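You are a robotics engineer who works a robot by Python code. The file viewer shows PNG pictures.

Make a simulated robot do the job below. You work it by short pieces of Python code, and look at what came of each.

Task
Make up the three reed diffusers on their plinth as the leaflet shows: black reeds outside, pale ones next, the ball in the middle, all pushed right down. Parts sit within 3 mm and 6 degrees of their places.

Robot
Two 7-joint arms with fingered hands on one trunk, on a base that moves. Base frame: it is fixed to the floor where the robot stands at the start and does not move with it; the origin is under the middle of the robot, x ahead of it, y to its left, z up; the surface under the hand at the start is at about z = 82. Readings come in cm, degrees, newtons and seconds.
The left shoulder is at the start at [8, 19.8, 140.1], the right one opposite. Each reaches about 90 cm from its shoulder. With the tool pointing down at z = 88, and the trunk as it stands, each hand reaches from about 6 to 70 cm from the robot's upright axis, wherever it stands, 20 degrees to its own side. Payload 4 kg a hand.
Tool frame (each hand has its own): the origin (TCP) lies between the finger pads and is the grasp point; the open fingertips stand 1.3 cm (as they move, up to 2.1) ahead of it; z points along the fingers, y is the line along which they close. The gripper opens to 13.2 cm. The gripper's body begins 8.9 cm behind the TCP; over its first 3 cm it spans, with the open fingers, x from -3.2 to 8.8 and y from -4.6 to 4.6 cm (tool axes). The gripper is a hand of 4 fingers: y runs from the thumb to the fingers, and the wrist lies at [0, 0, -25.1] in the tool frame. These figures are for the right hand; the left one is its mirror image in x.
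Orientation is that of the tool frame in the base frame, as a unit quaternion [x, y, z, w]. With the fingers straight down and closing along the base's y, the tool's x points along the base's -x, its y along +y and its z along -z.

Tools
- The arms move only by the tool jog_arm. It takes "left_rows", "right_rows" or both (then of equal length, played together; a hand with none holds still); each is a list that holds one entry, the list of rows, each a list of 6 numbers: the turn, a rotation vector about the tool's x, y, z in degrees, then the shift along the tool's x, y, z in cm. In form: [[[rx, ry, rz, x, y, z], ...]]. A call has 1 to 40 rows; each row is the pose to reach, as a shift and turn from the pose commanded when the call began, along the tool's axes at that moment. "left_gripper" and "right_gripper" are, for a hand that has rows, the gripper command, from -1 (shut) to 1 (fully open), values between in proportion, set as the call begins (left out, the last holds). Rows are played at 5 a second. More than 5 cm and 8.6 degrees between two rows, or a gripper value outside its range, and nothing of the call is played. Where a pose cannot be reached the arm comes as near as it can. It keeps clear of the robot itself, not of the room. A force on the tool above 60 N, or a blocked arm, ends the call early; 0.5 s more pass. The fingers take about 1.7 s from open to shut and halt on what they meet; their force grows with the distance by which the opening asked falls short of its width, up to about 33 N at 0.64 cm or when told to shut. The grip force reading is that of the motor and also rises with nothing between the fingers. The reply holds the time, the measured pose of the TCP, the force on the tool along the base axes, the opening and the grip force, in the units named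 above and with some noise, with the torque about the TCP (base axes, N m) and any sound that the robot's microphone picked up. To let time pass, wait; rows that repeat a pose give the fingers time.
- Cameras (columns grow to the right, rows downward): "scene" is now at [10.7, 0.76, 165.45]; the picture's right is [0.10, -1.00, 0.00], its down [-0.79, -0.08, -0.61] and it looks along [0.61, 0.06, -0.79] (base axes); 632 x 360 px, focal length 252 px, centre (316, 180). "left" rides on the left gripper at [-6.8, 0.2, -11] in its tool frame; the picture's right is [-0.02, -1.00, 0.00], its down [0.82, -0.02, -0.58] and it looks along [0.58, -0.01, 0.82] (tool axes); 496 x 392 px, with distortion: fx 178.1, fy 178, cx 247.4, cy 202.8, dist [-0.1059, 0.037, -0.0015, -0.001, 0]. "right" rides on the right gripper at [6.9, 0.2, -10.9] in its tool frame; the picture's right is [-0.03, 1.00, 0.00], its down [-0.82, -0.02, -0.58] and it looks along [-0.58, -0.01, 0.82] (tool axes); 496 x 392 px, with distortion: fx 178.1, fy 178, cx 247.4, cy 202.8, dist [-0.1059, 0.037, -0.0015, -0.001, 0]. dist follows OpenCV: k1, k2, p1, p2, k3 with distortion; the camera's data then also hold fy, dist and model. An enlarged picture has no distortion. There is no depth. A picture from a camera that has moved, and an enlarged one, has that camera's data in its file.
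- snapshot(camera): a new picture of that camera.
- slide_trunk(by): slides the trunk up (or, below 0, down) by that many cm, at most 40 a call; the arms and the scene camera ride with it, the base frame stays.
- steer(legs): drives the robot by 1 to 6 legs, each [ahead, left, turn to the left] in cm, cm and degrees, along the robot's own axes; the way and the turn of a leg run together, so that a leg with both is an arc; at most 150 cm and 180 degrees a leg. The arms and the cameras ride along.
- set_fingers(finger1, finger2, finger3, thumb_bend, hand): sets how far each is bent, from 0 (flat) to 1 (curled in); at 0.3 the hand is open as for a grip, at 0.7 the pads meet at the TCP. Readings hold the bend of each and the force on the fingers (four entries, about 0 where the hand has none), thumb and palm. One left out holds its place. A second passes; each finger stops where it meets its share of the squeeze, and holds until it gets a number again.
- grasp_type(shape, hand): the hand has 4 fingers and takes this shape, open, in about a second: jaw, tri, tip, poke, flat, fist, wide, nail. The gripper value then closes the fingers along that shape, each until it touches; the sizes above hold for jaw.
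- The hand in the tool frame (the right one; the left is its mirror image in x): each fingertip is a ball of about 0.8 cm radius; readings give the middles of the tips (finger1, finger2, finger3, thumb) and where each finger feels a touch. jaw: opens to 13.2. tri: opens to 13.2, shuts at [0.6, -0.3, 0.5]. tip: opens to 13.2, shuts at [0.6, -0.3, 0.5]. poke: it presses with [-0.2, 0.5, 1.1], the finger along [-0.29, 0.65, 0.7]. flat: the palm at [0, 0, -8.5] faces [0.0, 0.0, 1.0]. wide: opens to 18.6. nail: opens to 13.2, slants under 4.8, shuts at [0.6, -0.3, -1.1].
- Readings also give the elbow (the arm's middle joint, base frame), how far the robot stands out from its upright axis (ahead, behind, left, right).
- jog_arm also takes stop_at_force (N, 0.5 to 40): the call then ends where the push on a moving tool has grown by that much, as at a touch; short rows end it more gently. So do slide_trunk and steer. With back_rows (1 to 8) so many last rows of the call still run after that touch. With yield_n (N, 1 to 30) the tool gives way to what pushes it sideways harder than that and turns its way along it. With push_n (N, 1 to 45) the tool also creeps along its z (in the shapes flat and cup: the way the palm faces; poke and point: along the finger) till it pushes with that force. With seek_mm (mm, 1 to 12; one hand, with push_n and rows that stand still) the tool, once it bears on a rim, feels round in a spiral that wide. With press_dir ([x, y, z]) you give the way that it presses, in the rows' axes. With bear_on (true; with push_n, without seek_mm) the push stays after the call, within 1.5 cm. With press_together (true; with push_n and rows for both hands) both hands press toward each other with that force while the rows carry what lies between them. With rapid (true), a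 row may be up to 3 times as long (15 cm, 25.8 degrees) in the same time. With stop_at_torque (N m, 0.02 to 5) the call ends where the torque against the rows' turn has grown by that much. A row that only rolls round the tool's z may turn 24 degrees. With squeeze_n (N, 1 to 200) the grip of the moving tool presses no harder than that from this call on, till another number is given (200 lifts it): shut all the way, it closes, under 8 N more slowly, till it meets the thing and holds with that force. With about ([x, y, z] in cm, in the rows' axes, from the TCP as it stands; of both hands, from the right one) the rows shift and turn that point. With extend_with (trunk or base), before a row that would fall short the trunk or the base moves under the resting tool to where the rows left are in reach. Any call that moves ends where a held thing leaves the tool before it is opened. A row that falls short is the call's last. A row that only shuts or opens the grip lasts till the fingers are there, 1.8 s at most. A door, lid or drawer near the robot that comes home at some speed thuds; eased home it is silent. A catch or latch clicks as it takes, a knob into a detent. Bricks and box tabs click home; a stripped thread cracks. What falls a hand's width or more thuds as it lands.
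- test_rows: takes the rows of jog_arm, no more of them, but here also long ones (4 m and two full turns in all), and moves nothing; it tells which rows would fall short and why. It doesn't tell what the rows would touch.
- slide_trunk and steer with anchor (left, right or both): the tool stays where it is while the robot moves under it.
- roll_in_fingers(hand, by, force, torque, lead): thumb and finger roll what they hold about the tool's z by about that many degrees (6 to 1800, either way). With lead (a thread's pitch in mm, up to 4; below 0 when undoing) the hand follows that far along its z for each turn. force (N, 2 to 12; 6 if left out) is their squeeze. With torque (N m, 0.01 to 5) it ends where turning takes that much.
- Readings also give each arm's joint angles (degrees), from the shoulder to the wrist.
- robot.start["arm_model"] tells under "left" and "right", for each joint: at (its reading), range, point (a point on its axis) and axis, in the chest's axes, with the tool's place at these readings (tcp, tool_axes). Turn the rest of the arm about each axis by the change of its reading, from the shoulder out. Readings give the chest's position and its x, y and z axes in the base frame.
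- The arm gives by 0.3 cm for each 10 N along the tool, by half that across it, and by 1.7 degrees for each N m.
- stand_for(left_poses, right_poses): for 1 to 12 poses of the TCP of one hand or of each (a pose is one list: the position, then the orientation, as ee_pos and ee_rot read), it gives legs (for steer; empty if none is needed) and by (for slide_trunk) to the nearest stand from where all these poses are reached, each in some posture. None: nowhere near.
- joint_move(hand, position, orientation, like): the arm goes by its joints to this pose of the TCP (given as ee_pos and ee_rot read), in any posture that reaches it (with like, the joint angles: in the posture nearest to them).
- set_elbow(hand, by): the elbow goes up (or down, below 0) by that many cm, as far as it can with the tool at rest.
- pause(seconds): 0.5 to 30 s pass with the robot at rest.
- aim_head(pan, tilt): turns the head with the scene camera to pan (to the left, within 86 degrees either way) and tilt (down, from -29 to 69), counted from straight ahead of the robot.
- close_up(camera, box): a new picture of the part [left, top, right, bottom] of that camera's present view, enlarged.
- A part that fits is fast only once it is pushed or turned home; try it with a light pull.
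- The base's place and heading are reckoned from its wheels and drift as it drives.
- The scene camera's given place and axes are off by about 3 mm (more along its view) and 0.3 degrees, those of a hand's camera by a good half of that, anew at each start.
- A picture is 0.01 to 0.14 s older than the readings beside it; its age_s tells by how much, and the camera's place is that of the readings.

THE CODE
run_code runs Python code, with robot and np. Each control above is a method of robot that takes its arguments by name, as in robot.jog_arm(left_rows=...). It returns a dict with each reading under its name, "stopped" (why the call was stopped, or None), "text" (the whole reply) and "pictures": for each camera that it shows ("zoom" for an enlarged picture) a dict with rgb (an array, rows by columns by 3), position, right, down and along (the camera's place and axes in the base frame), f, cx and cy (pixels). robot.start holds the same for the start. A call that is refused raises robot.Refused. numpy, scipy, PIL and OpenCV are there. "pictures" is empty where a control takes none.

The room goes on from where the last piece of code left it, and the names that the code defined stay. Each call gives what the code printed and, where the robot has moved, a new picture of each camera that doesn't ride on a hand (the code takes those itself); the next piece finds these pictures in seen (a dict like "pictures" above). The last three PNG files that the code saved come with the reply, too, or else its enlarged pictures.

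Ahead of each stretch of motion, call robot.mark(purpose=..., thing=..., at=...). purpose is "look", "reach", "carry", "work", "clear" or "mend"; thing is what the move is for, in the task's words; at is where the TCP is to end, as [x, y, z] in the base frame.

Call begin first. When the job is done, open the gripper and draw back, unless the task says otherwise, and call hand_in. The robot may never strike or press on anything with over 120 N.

Request:
begin()

```text
The code runs in /workdir/runs/start0.
time: 0.0
left_ee_pos: [31.96, 22.28, 98.61]
left_ee_rot: [-0.001, 1.0, 0.001, 0.0]
left_wrist_force: [0.1, -0.1, -0.8]
left_ft_torque: [-0.02, 0.0, 0.05]
left_finger_gap: 13.17
left_gripper_force: 0.1
left_shape: jaw
left_bend: [0.3, 0.3, 0.3, 0.3]
left_finger forces: [0.0, 0.0, 0.0, 0.0, 0.0, 0.0]
left_fingertips: [[-1.83, 7.33, 0.53], [1.85, 7.36, 0.56], [1.78, -7.35, 0.51], [-1.82, -7.41, 0.54]]
left_joint angles: [5.8, -60.2, 78.0, 92.3, 55.5, -142.1, 139.7]
left_elbow: [2.08, 19.25, 116.7]
right_ee_pos: [52.07, -10.1, 98.6]
right_ee_rot: [0.001, 1.0, 0.0, 0.0]
right_wrist_force: [0.0, -0.2, 0.0]
right_ft_torque: [0.01, 0.01, 0.01]
right_finger_gap: 13.19
right_gripper_force: 0.0
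right_shape: jaw
right_bend: [0.3, 0.3, 0.3, 0.3]
right_finger forces: [0.0, 0.0, 0.0, 0.1, 0.0, 0.0]
right_fingertips: [[1.86, 7.4, 0.45], [-1.84, 7.33, 0.45], [-1.74, -7.47, 0.48], [1.76, -7.4, 0.57]]
right_joint angles: [-12.4, 1.5, 47.4, 64.7, 61.9, -150.1, -15.7]
right_elbow: [22.92, -16.27, 114.81]
trunk travel left (down, up): [-81.0, 3.0]
robot x, y, heading: [0.05, -0.19, 0.0]
stands out: [57.5, 27.5, 30.5, 27.8]
chest position: [0.19, 0.09, 140.02]
chest axes: [[1.0, 0.0, -0.0014], [0.0, 1.0, -0.0003], [0.0014, 0.0003, 1.0]]
head pan, tilt: [5.5, 52.2]
at 0 s; pictures: scene
```

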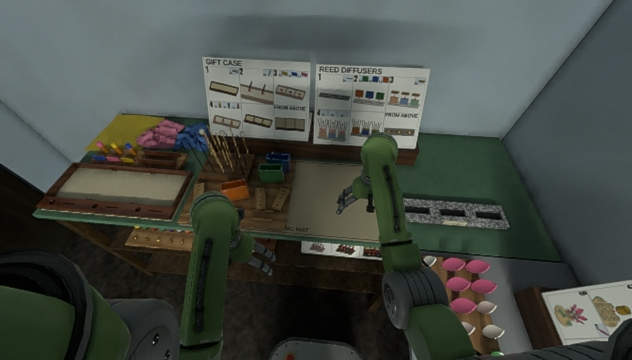

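```python
from PIL import Image
import cv2, json
def save(p,name,scale=1):
    im=Image.fromarray(np.asarray(p['rgb']).astype(np.uint8))
    if scale!=1: im=im.resize((int(im.width*scale),int(im.height*scale)),Image.LANCZOS)
    im.save(name)
print(robot.start.keys())
r=robot.close_up(camera='scene',box=[305,55,440,155]); p=r['pictures']['zoom']; save(p,'a.png'); print(p['rgb'].shape, {k:v for k,v in p.items() if k!='rgb'})
r=robot.close_up(camera='scene',box=[180,120,310,235]); save(r['pictures']['zoom'],'b.png')
r=robot.close_up(camera='scene',box=[380,160,530,260]); save(r['pictures']['zoom'],'c.png')
print(r['text'])
```

```text
dict_keys(['stopped', 'text', 'time', 'left_ee_pos', 'left_ee_rot', 'left_wrist_force', 'left_ft_torque', 'left_finger_gap', 'left_gripper_force', 'left_shape', 'left_bend', 'left_finger forces', 'left_fingertips', 'left_joint angles', 'left_elbow', 'right_ee_pos', 'right_ee_rot', 'right_wrist_force', 'right_ft_torque', 'right_finger_gap', 'right_gripper_force', 'right_shape', 'right_bend', 'right_finger forces', 'right_fingertips', 'right_joint angles', 'right_elbow', 'trunk travel left (down, up)', 'robot x, y, heading', 'stands out', 'chest position', 'chest axes', 'head pan, tilt', 'pictures', 'arm_model'])
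(360, 632, 3) {'position': array([ 10.7 ,   0.76, 165.45]), 'right': array([ 9.510e-02, -9.955e-01,  1.000e-04]), 'down': array([-0.7875, -0.0753, -0.6117]), 'along': array([ 0.609 ,  0.0581, -0.7911]), 'f': 907.4, 'cx': 112.6, 'cy': 450.0, 'age_s': 0.037}
3.60 times; it has an f, cx and cy of its own
at 0 s; pictures: a.png, b.png, c.png
```

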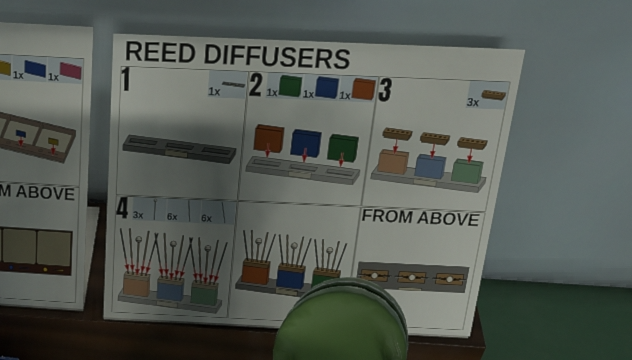

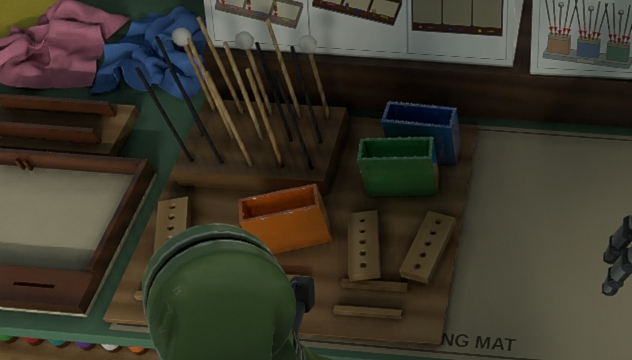

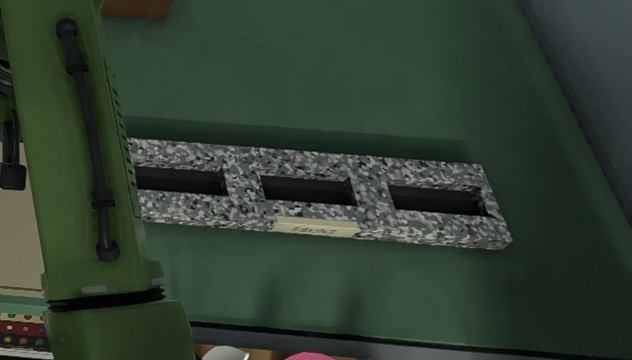

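```python
def zoom(box,name,cam='scene',scale=2):
    r=robot.close_up(camera=cam,box=box); p=r['pictures']['zoom']; save(p,name,scale); return p
za=zoom([312,70,372,112],'a.png')
zb=zoom([365,70,430,115],'b.png')
zc=zoom([310,108,385,150],'c.png')
```

```text
at 0 s; pictures: a.png, b.png, c.png
```

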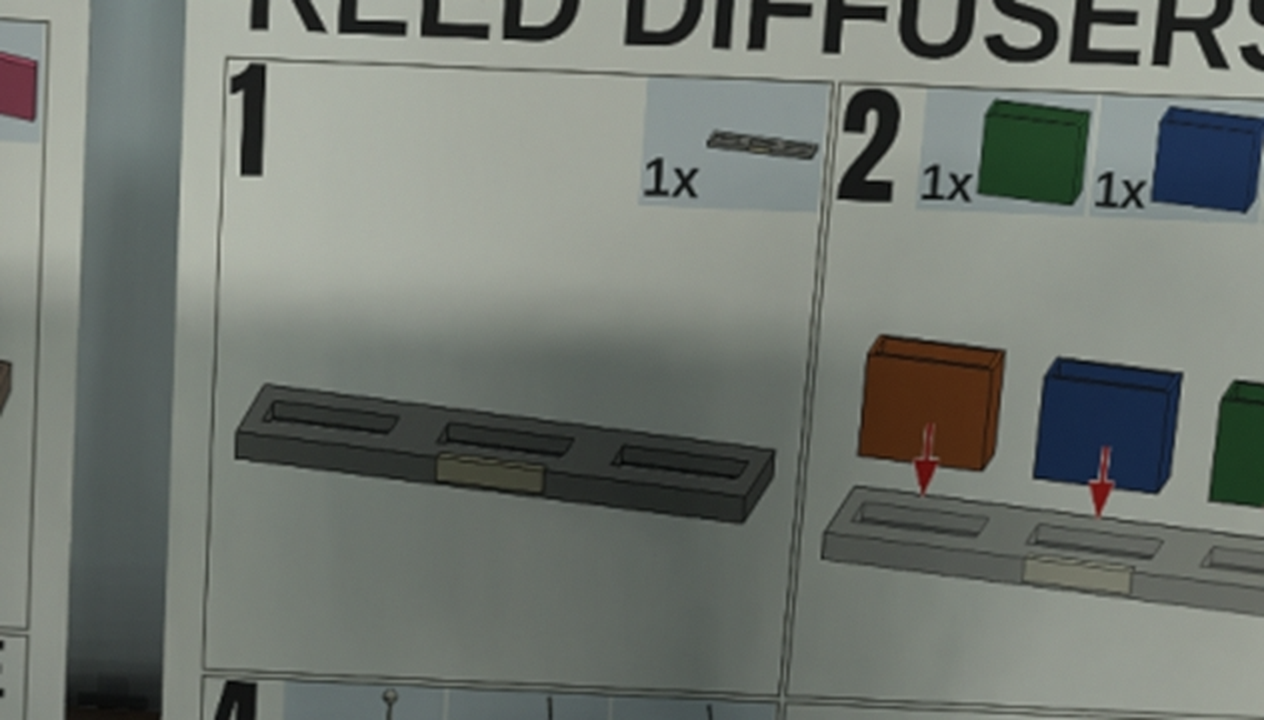

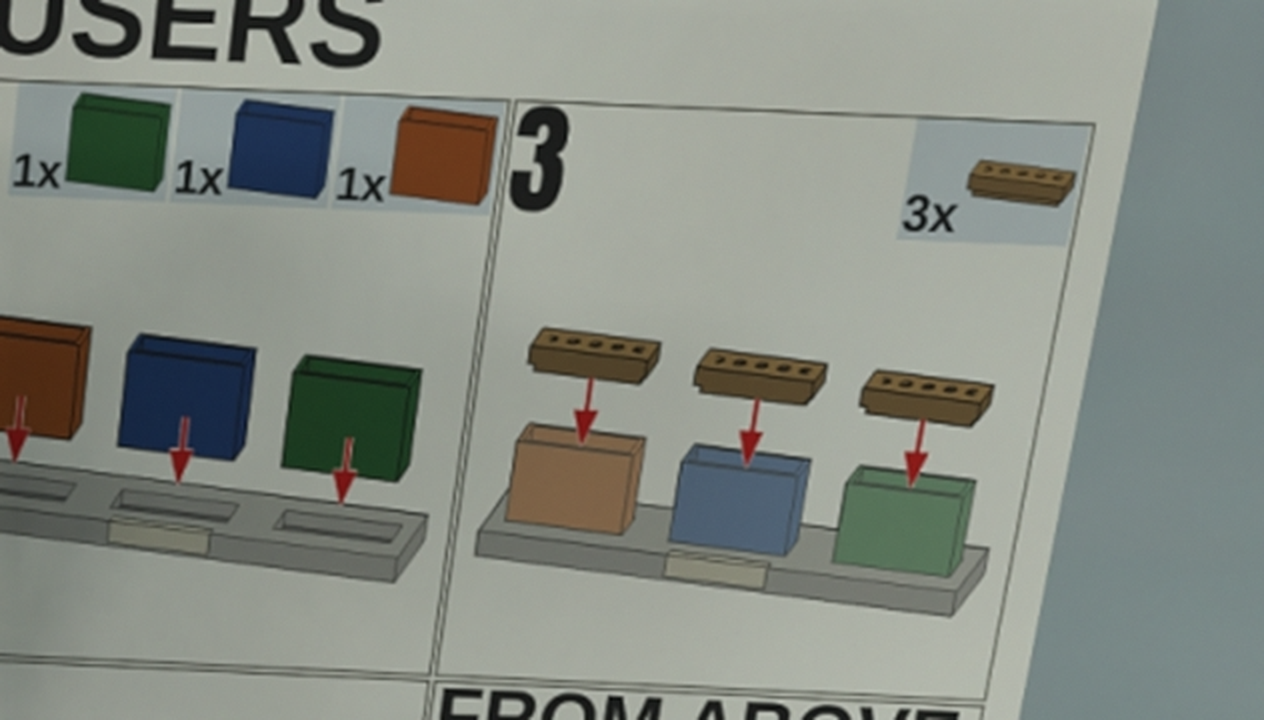

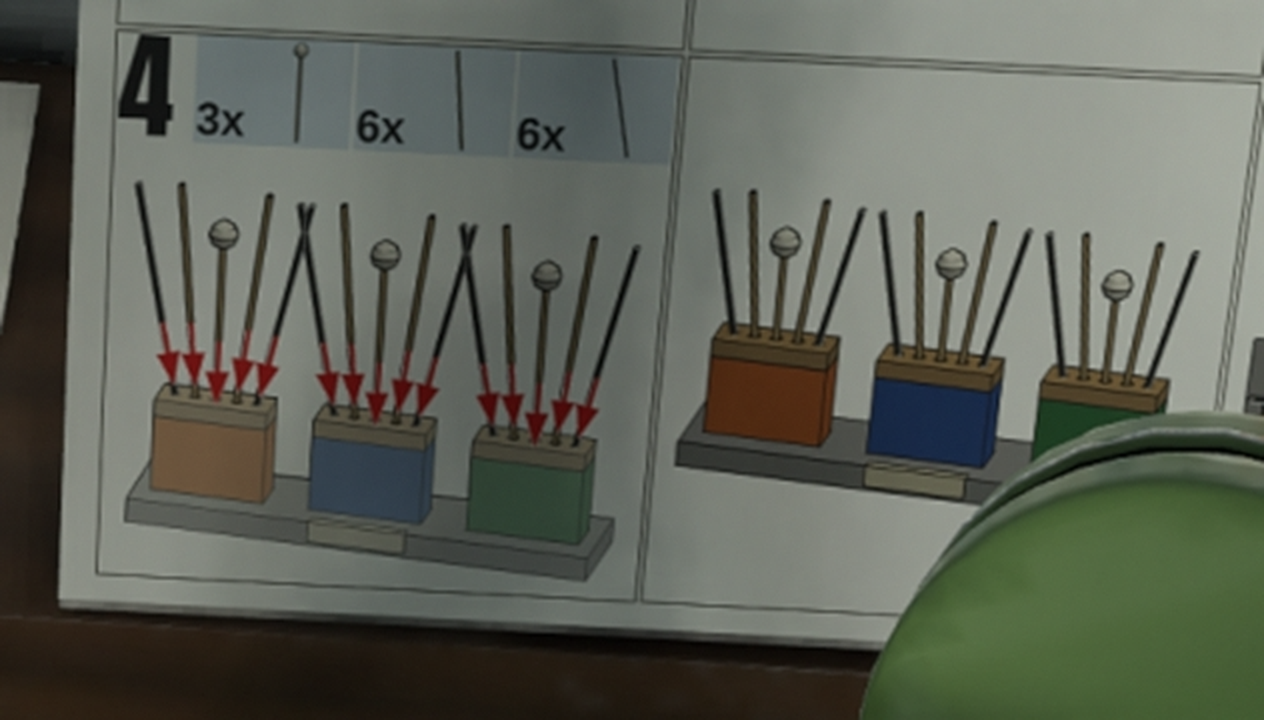

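```python
zd=zoom([360,108,430,150],'a.png')
for c in ['left','right']:
    r=robot.snapshot(camera=c); p=r['pictures'][c]; save(p,c+'.png',2); print({k:v for k,v in p.items() if k!='rgb'})
print(json.dumps(robot.start['arm_model'],default=lambda o:o.tolist()))
```

```text
{'position': array([ 38.85,  22.29, 109.72]), 'right': array([ 0.023 , -0.9997, -0.0022]), 'down': array([-0.8149, -0.02  ,  0.5793]), 'along': array([-0.5792, -0.0115, -0.8151]), 'f': 178.1, 'cx': 247.4, 'cy': 202.8, 'fy': 178.0, 'dist': array([-0.1059,  0.037 , -0.0015, -0.001 ,  0.    ]), 'model': 'radial', 'age_s': 0.045}
{'position': array([ 45.07,  -9.86, 109.67]), 'right': array([ 2.590e-02,  9.997e-01, -7.000e-04]), 'down': array([ 0.8157, -0.0207,  0.5781]), 'along': array([ 0.5779, -0.0155, -0.816 ]), 'f': 178.1, 'cx': 247.4, 'cy': 202.8, 'fy': 178.0, 'dist': array([-0.1059,  0.037 , -0.0015, -0.001 ,  0.    ]), 'model': 'radial', 'age_s': 0.027}
{"left": {"at": [5.78, -60.21, 77.97, 92.27, 55.45, -142.06, 139.67], "range": [[-107.0, 107.0], [-66.0, 124.0], [-26.0, 95.0], [2.0, 147.0], [-164.0, 164.0], [-164.0, 164.0], [-172.0, 172.0]], "point": [[7.78, 19.71, 10.04], [7.8, 19.72, 0.03], [-6.69, 18.25, -8.33], [1.84, 19.12, -23.22], [12.19, 20.16, -23.24], [31.58, 22.12, -16.11], [31.6, 22.13, -23.11]], "axis": [[-0.0014, -0.0003, 1.0], [0.1007, -0.9949, -0.0001], [0.1007, -0.9949, -0.0001], [0.1007, -0.9949, -0.0001], [-0.9343, -0.0945, -0.3439], [-0.6618, -0.5606, 0.4977], [-0.0027, -0.0012, 1.0]], "slides": [false, false, false, false, false, false, false], "tcp": [31.65, 22.15, -41.24], "tool_axes": [[-1.0, 0.0006, -0.0027], [0.0006, 1.0, 0.0012], [0.0027, 0.0012, -1.0]]}, "right": {"at": [-12.4, 1.52, 47.42, 64.69, 61.91, -150.13, -15.69], "range": [[-107.0, 107.0], [-66.0, 124.0], [-26.0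, 95.0], [2.0, 147.0], [-164.0, 164.0], [-164.0, 164.0], [-172.0, 172.0]], "point": [[7.78, -19.79, 10.02], [7.8, -19.79, 0.02], [8.26, -19.69, -16.77], [22.95, -16.46, -25.06], [33.09, -14.23, -24.43], [51.65, -10.15, -16.09], [51.66, -10.15, -23.09]], "axis": [[0.0014, 0.0003, -1.0], [0.2147, -0.9767, 0.0], [0.2147, -0.9767, 0.0], [0.2147, -0.9767, 0.0], [0.8942, 0.1966, 0.4021], [0.8348, -0.234, -0.4983], [0.0023, 0.0001, -1.0]], "slides": [false, false, false, false, false, false, false], "tcp": [51.7, -10.15, -41.23], "tool_axes": [[-1.0, -0.0001, -0.0023], [-0.0001, 1.0, 0.0001], [0.0023, 0.0001, -1.0]]}}
at 0 s; pictures: a.png, left.png, right.png
```

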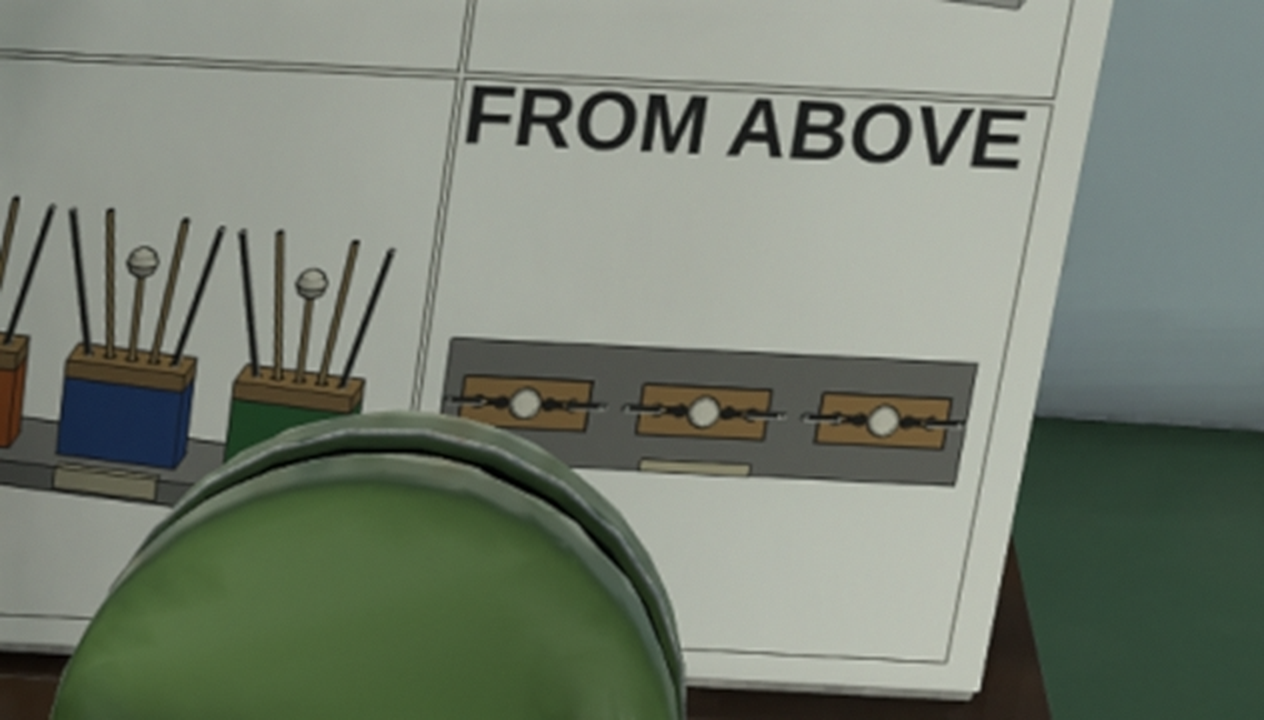

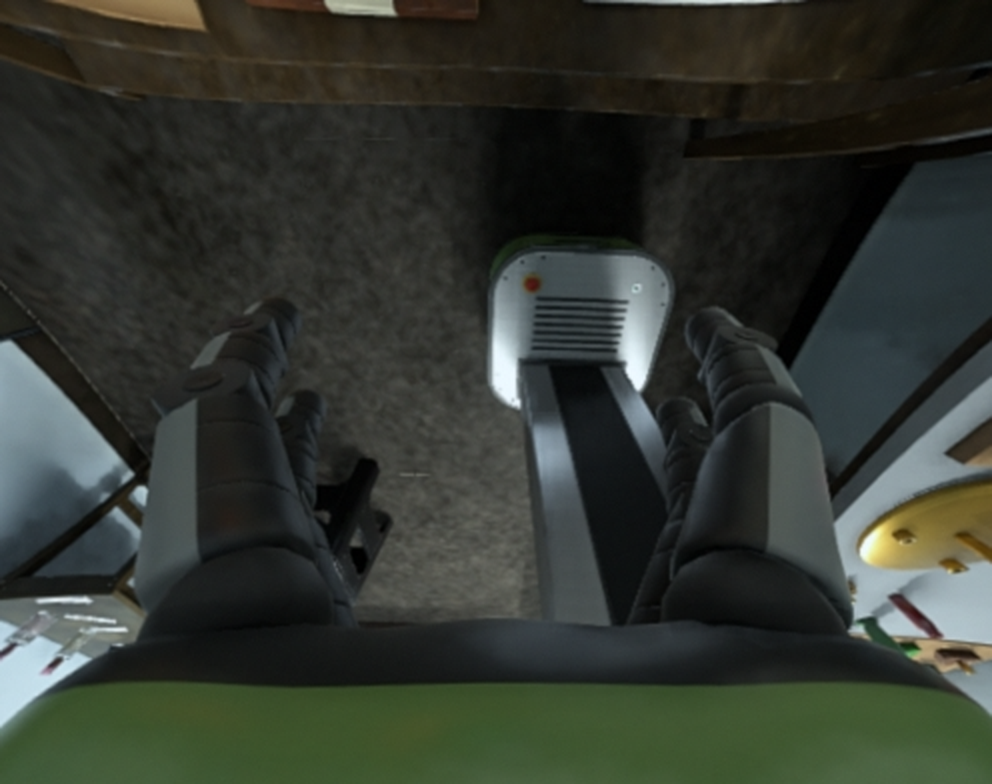

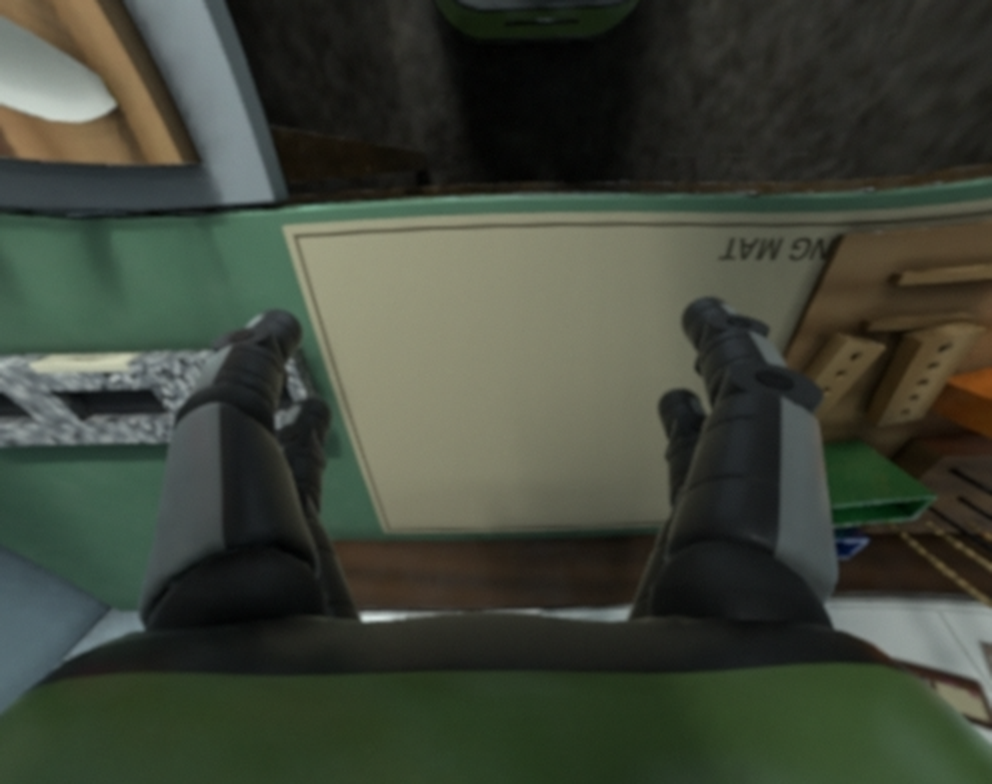

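```python
def ray(p,u,v):
    if 'dist' in p and p.get('dist') is not None and np.any(np.asarray(p['dist'])!=0):
        K=np.array([[p['f'],0,p['cx']],[0,p.get('fy',p['f']),p['cy']],[0,0,1]])
        x,y=cv2.undistortPoints(np.array([[[u,v]]],float),K,np.asarray(p['dist'],float)).ravel()
    else:
        x=(u-p['cx'])/p['f']; y=(v-p['cy'])/p.get('fy',p['f'])
    d=np.asarray(p['along'])+x*np.asarray(p['right'])+y*np.asarray(p['down'])
    return np.asarray(p['position'],float), d/np.linalg.norm(d)
def onz(p,u,v,z):
    o,d=ray(p,u,v); return o+d*(z-o[2])/d[2]
def proj(p,X):
    X=np.atleast_2d(X).astype(float)-np.asarray(p['position'])
    c=np.stack([X@p['right'],X@p['down'],X@p['along']],1)
    x=c[:,0]/c[:,2]; y=c[:,1]/c[:,2]
    if 'dist' in p and p.get('dist') is not None:
        k1,k2,p1,p2,k3=p['dist']; r2=x*x+y*y; f=1+k1*r2+k2*r2*r2+k3*r2**3
        x,y=x*f+2*p1*x*y+p2*(r2+2*x*x), y*f+p1*(r2+2*y*y)+2*p2*x*y
    return np.stack([p['cx']+p['f']*x,p['cy']+p.get('fy',p['f'])*y],1)
def tri(obs):
    A=np.zeros((3,3));b=np.zeros(3)
    for p,u,v in obs:
        o,d=ray(p,u,v); M=np.eye(3)-np.outer(d,d); A+=M; b+=M@o
    X=np.linalg.solve(A,b)
    res=[np.linalg.norm(np.cross(X-ray(p,u,v)[0],ray(p,u,v)[1])) for p,u,v in obs]
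    return X,np.round(res,2)
np.set_printoptions(precision=2,suppress=True,linewidth=160)
z1=zoom([180,120,285,180],'a.png')
z2=zoom([200,160,305,220],'b.png')
z3=zoom([200,145,305,205],'c.png')
for z in (z1,z2,z3): print(z['f'],z['cx'],z['cy'])
```

```text
1512.4 817.0 360.0
1512.4 697.0 120.0
1512.4 697.0 210.0
at 0 s; pictures: a.png, b.png, c.png
```

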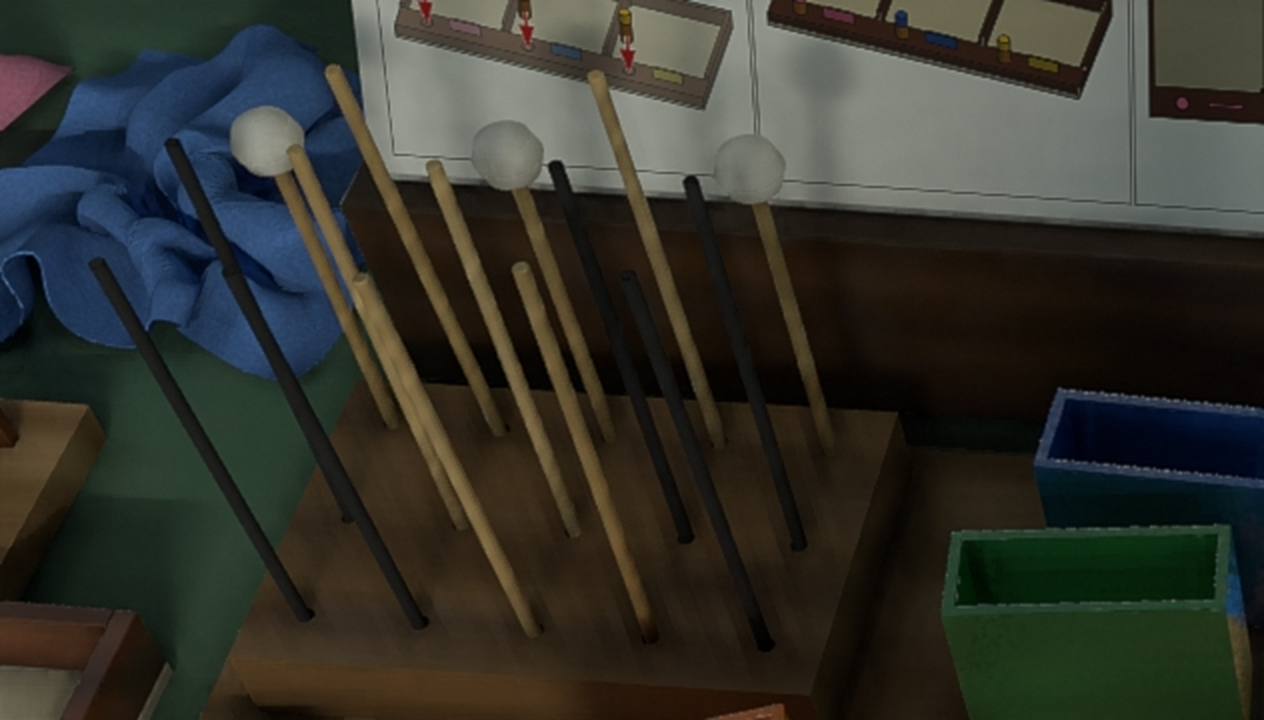

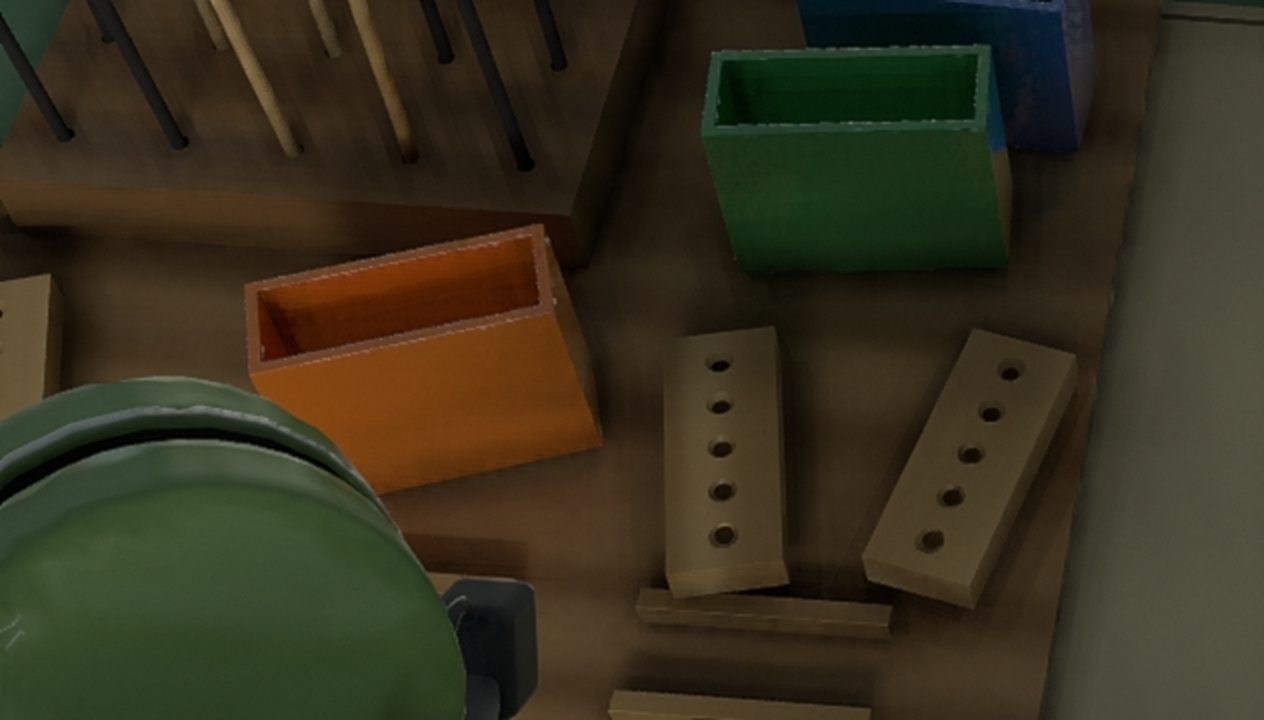

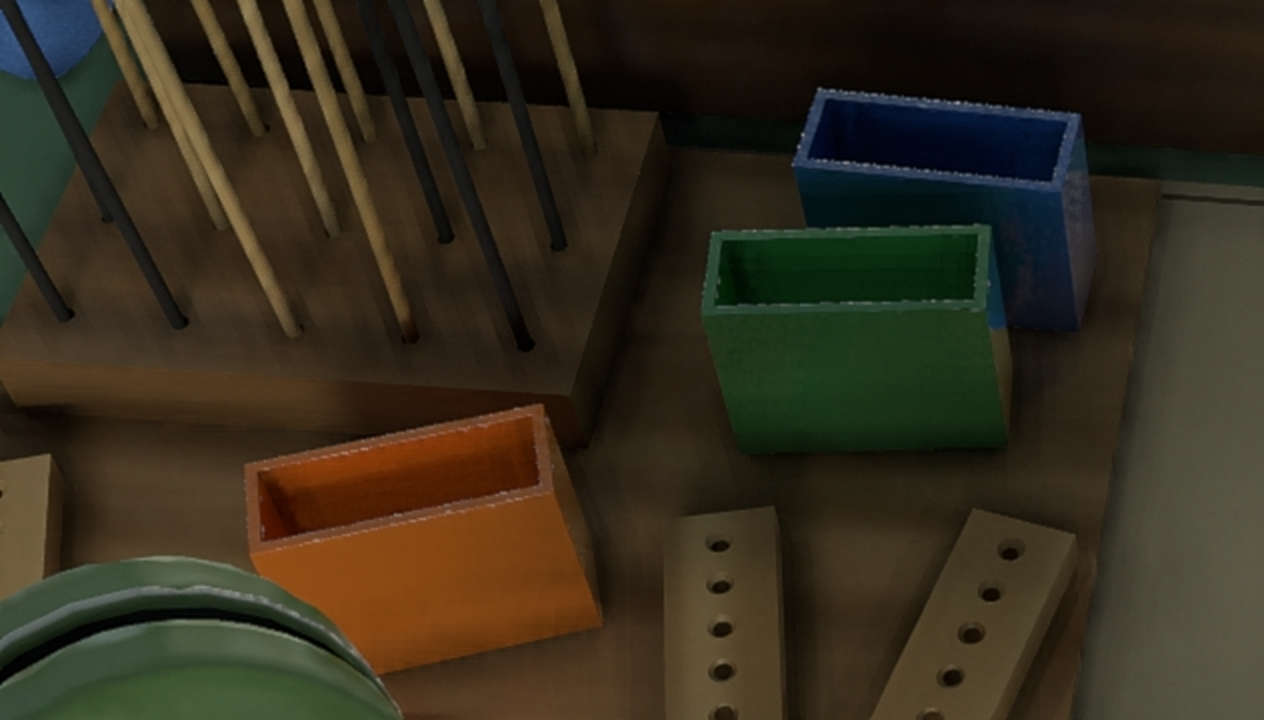

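```python
import time
z4=zoom([410,180,515,240],'a.png')
z5=zoom([0,140,165,270],'b.png',cam='right')
z6=zoom([365,110,496,270],'c.png',cam='right')
for z in (z4,z5,z6): print(z['rgb'].shape,z['f'],z['cx'],z['cy'],z['along'],z['position'],z.keys())
```

```text
(360, 632, 3) 1512.4 -563.0 0.0 [ 0.61  0.06 -0.79] [ 10.7    0.76 165.45] dict_keys(['position', 'right', 'down', 'along', 'f', 'cx', 'cy', 'age_s', 'rgb'])
(388, 496, 3) 493.5 726.0 186.0 [ 0.58 -0.02 -0.82] [ 45.07  -9.86 109.67] dict_keys(['position', 'right', 'down', 'along', 'f', 'cx', 'cy', 'age_s', 'rgb'])
(388, 496, 3) 398.5 -185.0 223.6 [ 0.58 -0.02 -0.82] [ 45.07  -9.86 109.67] dict_keys(['position', 'right', 'down', 'along', 'f', 'cx', 'cy', 'age_s', 'rgb'])
at 0 s; pictures: a.png, b.png, c.png
```

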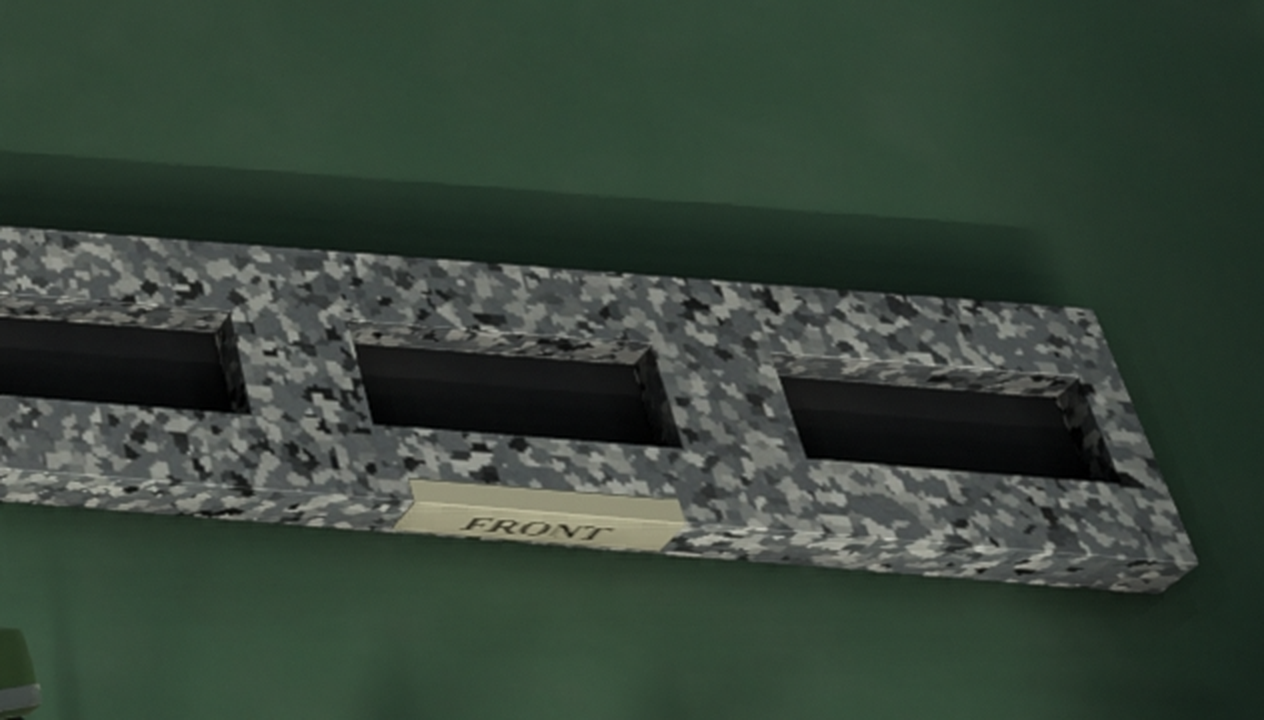

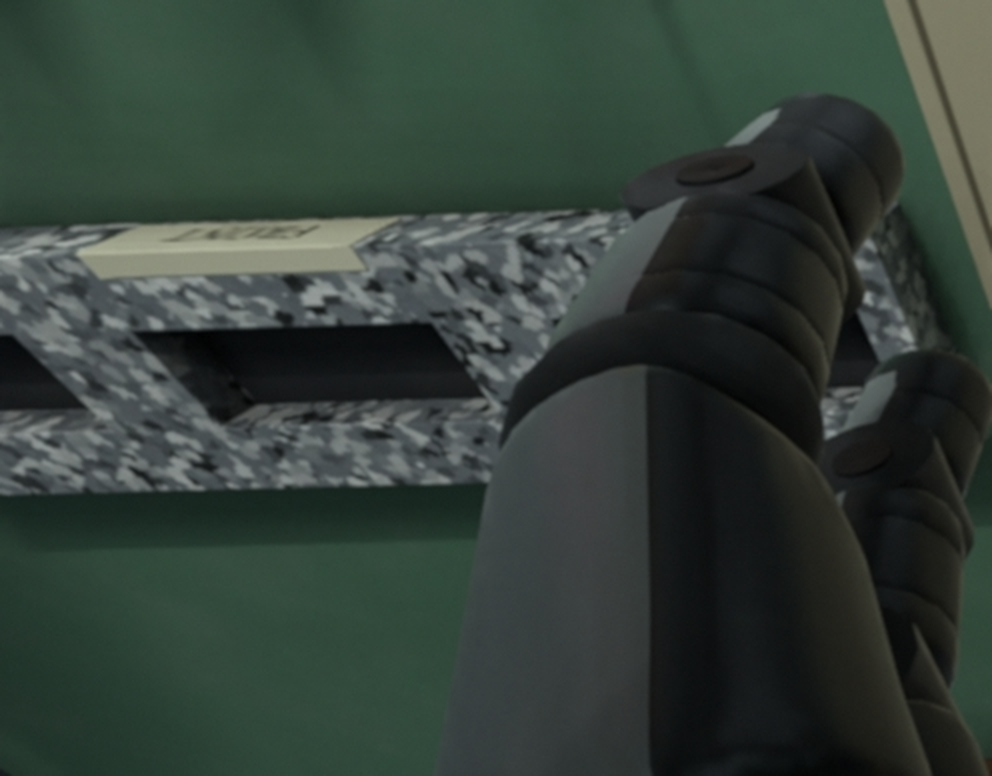

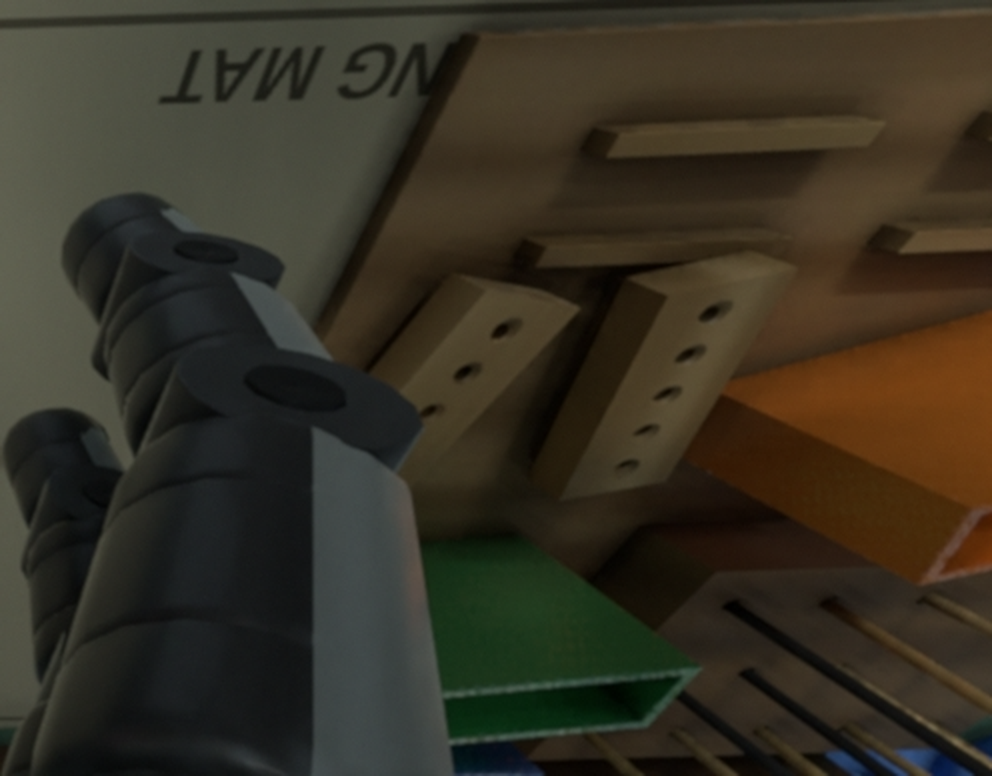

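```python
def T(*obs): 
    return tri([(p,u/2,v/2) for p,u,v in obs])
def Z(p,u,v,z): return onz(p,u/2,v/2,z)
print('lid mid holes')
for a,b in zip([(723,535),(722,490),(721,447),(720,404),(719,363)],[(716,311),(691,353),(667,393),(647,430),(626,466)]):
    print(T((z2,*a),(z6,*b)))
print('lid right holes')
for a,b in zip([(930,540),(950,495),(971,453)],[(507,327),(468,371),(431,411)]):
    print(T((z2,*a),(z6,*b)))
print('green FL top',T((z2,702,128),(z6,699,668)))
print('green BL top',T((z2,710,52),(z6,650,725)))
print('green FL bot',T((z2,738,270),(z6,520,534)))
print('orange FR top',T((z2,553,310),(z6,975,510)), 'BR',T((z2,543,225),(z6,921,583)),'FR bot',T((z2,601,446),(z6,722,382)))
print('block FR top',T((z3,572,395),(z6,715,573)))
print('reed base',T((z3,526,347),(z6,731,605)),T((z3,410,340),(z6,829,603)),T((z3,559,247),(z6,748,675)))
print('plinth label', T((z4,411,479),(z5,366,271)),T((z4,677,499),(z5,100,279)),T((z4,686,522),(z5,78,254)),T((z4,412,501),(z5,351,247)), T((z4,393,531),(z5,401,215)))
print('pocket', T((z4,372,424),(z5,433,323)),T((z4,682,447),(z5,135,332)))
```

```text
lid mid holes
(array([58.12, 26.16, 85.53]), array([0.5, 0.5]))
(array([59.78, 26.61, 85.46]), array([0.52, 0.52]))
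(array([61.45, 27.06, 85.37]), array([0.5, 0.5]))
(array([63.08, 27.49, 85.35]), array([0.5, 0.5]))
(array([64.76, 27.94, 85.27]), array([0.45, 0.45]))
lid right holes
(array([58.67, 19.79, 85.33]), array([0.51, 0.51]))
(array([60.41, 19.52, 85.26]), array([0.5, 0.5]))
(array([62.11, 19.18, 85.19]), array([0.48, 0.48]))
green FL top (array([70.15, 28.89, 90.6 ]), array([0.48, 0.48]))
green BL top (array([73.44, 29.4 , 90.61]), array([0.4, 0.4]))
green FL bot (array([70.02, 28.91, 83.26]), array([0.44, 0.44]))
orange FR top (array([62.5 , 31.6 , 90.74]), array([0.46, 0.46])) BR (array([65.71, 32.82, 90.73]), array([0.46, 0.46])) FR bot (array([62.2 , 31.51, 83.59]), array([0.54, 0.54]))
block FR top (array([69.65, 33.93, 86.19]), array([0.41, 0.41]))
reed base (array([71.56, 36.02, 86.17]), array([0.39, 0.39])) (array([71.47, 39.98, 86.21]), array([0.37, 0.37])) (array([73.25, 34.87, 88.92]), array([0.78, 0.78]))
plinth label (array([ 58.05, -40.29,  85.95]), array([0.3, 0.3])) (array([ 58.15, -47.99,  85.87]), array([0.3, 0.3])) (array([ 57.42, -48.08,  85.8 ]), array([0.32, 0.32])) (array([ 57.26, -40.12,  86.02]), array([0.3, 0.3])) (array([ 57.17, -40.2 ,  84.31]), array([0.32, 0.32]))
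pocket (array([ 59.83, -39.56,  85.89]), array([0.32, 0.32])) (array([ 60.05, -48.73,  85.68]), array([0.32, 0.32]))
at 0 s; pictures: none, as the robot has not moved
```

```python
s0=robot.snapshot(camera='scene')['pictures']['scene']; save(s0,'a.png',2)
z7=zoom([230,225,470,360],'b.png')
z8=zoom([200,0,450,220],'c.png',cam='left')
print(Z(s0,600,482,82.5),Z(s0,1000,515,82.5),Z(s0,70,432,82.5))
```

```text
[47.13  9.86 82.5 ] [ 47.67 -57.84  82.5 ] [ 47.57 110.    82.5 ]
at 0 s; pictures: a.png, b.png, c.png
```

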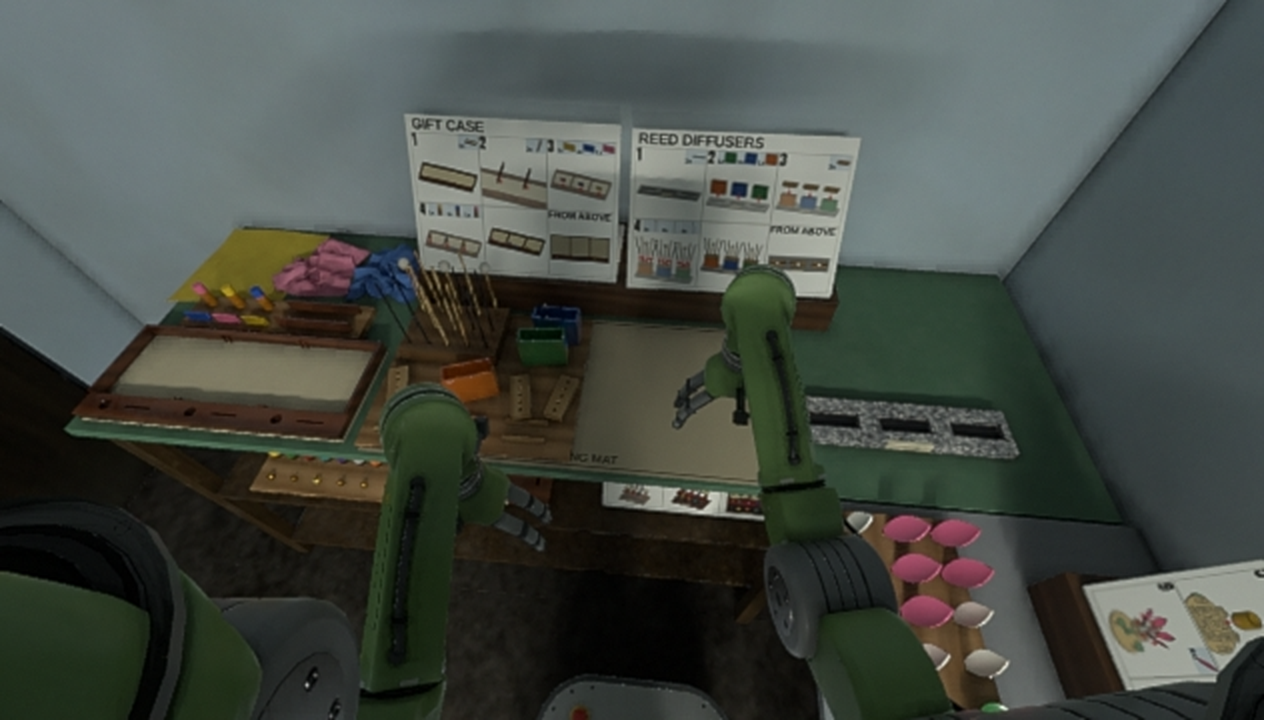

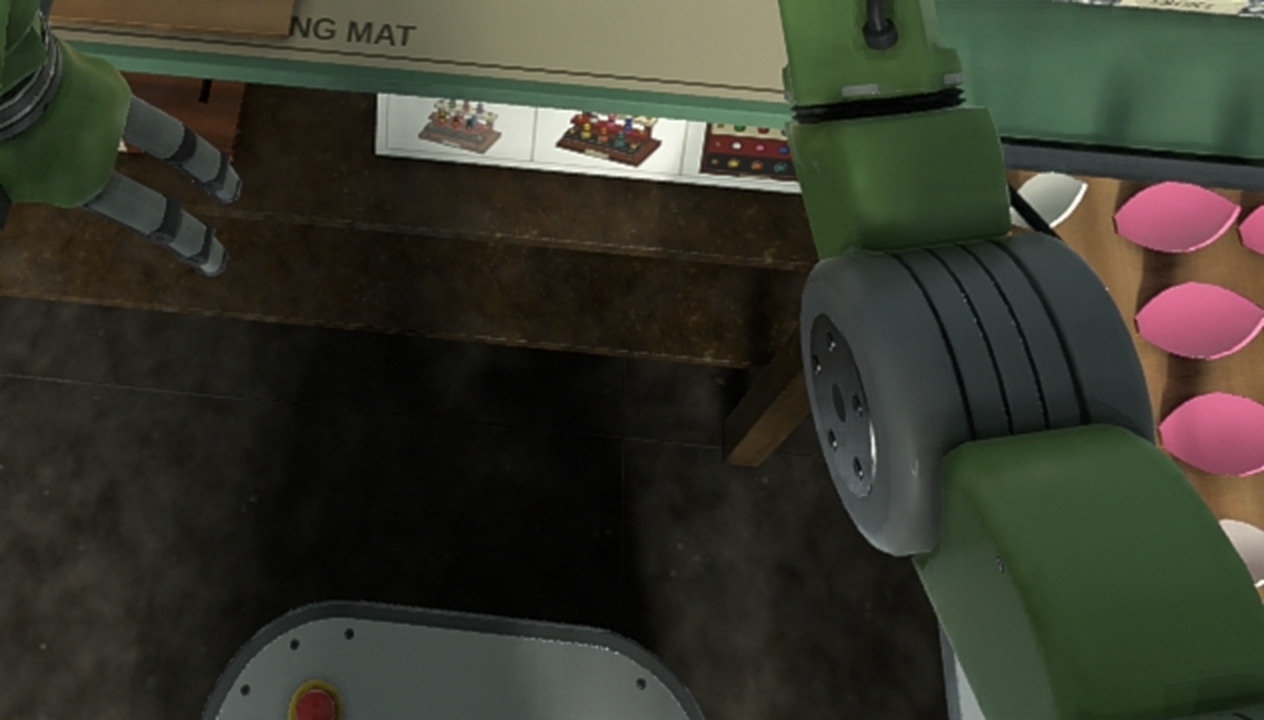

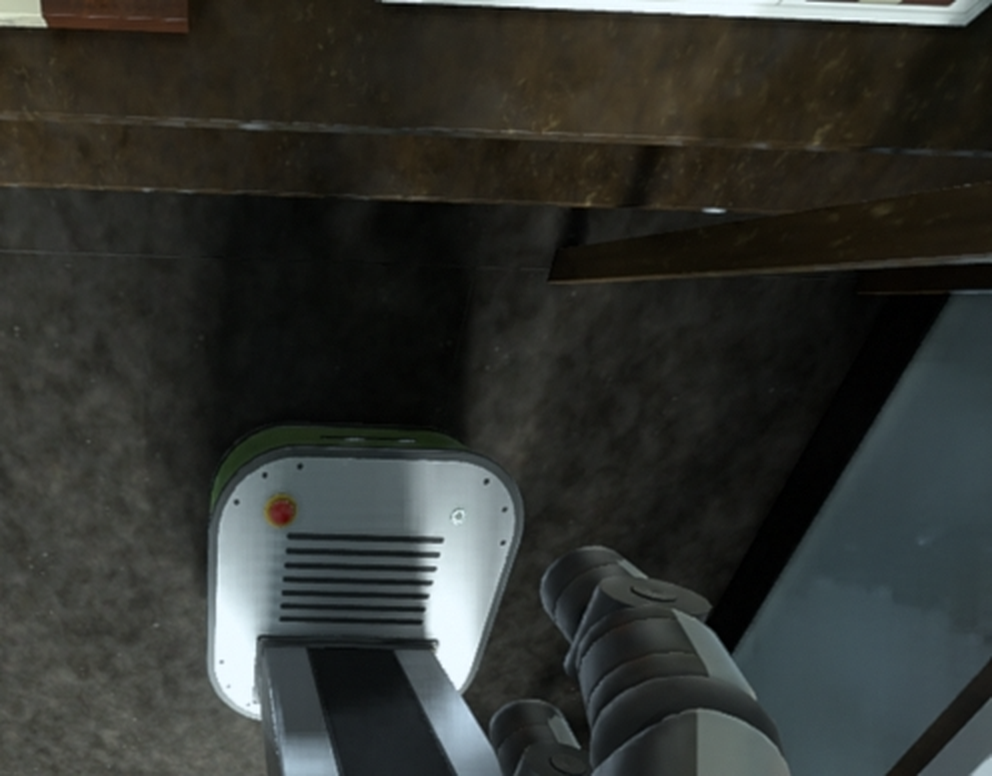

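```python
def edge_x(pa,a,pb,b):
    # line parallel to y: intersect in xz
    o1,d1=ray(pa,a[0]/2,a[1]/2); o2,d2=ray(pb,b[0]/2,b[1]/2)
    t=np.linalg.solve(np.array([[d1[0],-d2[0]],[d1[2],-d2[2]]]),(o2-o1)[[0,2]])
    return o1+t[0]*d1
print('upper shelf',edge_x(z7,(500,236),z8,(500,134)))
print('lower shelf',edge_x(z7,(400,331),z8,(400,199)))
print('leg',T((z7,725,462),(z8,548,282)))
print('estop',T((z7,315,705),(z8,281,510)),'screw',T((z7,349,634),(z8,300,466)),T((z7,641,684),(z8,486,482)))
print('base front',edge_x(z7,(460,609),z8,(380,446)))
print('side table corner',Z(z7,945,640,82.5), Z(s0,820,690,82.5))
print('leaflet stand', Z(s0,830,331,82.5), Z(z1,960,418,82.5))
from scipy.spatial.transform import Rotation as Rot
AM=robot.start['arm_model']
def fk(hand,q,full=False):
    m=AM[hand]; R=np.eye(3); t=np.zeros(3); pts=[];axs=[]
    for i in range(7):
        a=np.array(m['axis'][i]); a=a/np.linalg.norm(a); p=np.array(m['point'][i])
        pts.append(R@p+t); axs.append(R@a)
        Ri=Rot.from_rotvec(a*np.radians(q[i]-m['at'][i])).as_matrix()
        t=R@(p-Ri@p)+t; R=R@Ri
    P=R@np.array(m['tcp'])+t; RR=R@np.array(m['tool_axes']).T
    return (P,RR,np.array(pts),np.array(axs)) if full else (P,RR)
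print(fk('right',[0,0,0,0,0,0,0],True))
```

```text
upper shelf [48.96  0.37 51.42]
lower shelf [48.83  9.98 19.32]
leg (array([ 42.36, -26.07,   3.09]), array([0.48, 0.48]))
estop (array([15.67, 13.18, 28.65]), array([0.29, 0.29])) screw (array([21.07, 11.07, 27.32]), array([0.21, 0.21])) (array([ 19.74, -14.35,  27.28]), array([0.35, 0.35]))
base front [23.86  1.39 28.46]
side table corner [ 19.71 -24.32  82.5 ] [ 19.68 -24.47  82.5 ]
leaflet stand [ 86.6  -35.29  82.5 ] [86.42 33.42 82.5 ]
(array([  7.92, -19.76, -89.22]), array([[ 0.,  1.,  0.],
       [ 1., -0.,  0.],
       [ 0.,  0., -1.]]), array([[  7.78, -19.79,  10.02],
       [  7.8 , -19.79,   0.02],
       [  7.82, -19.79, -16.78],
       [ 11.45, -19.78, -33.56],
       [  7.87, -19.78, -43.33],
       [  7.89, -19.78, -64.08],
       [  7.9 , -19.77, -71.08]]), array([[ 0.  ,  0.  , -1.  ],
       [-0.  , -1.  , -0.  ],
       [-0.  , -1.  , -0.  ],
       [-0.  , -1.  , -0.  ],
       [ 0.  ,  0.  , -1.  ],
       [ 0.  , -0.87, -0.5 ],
       [ 0.  ,  0.  , -1.  ]]))
at 0 s; pictures: none, as the robot has not moved
```

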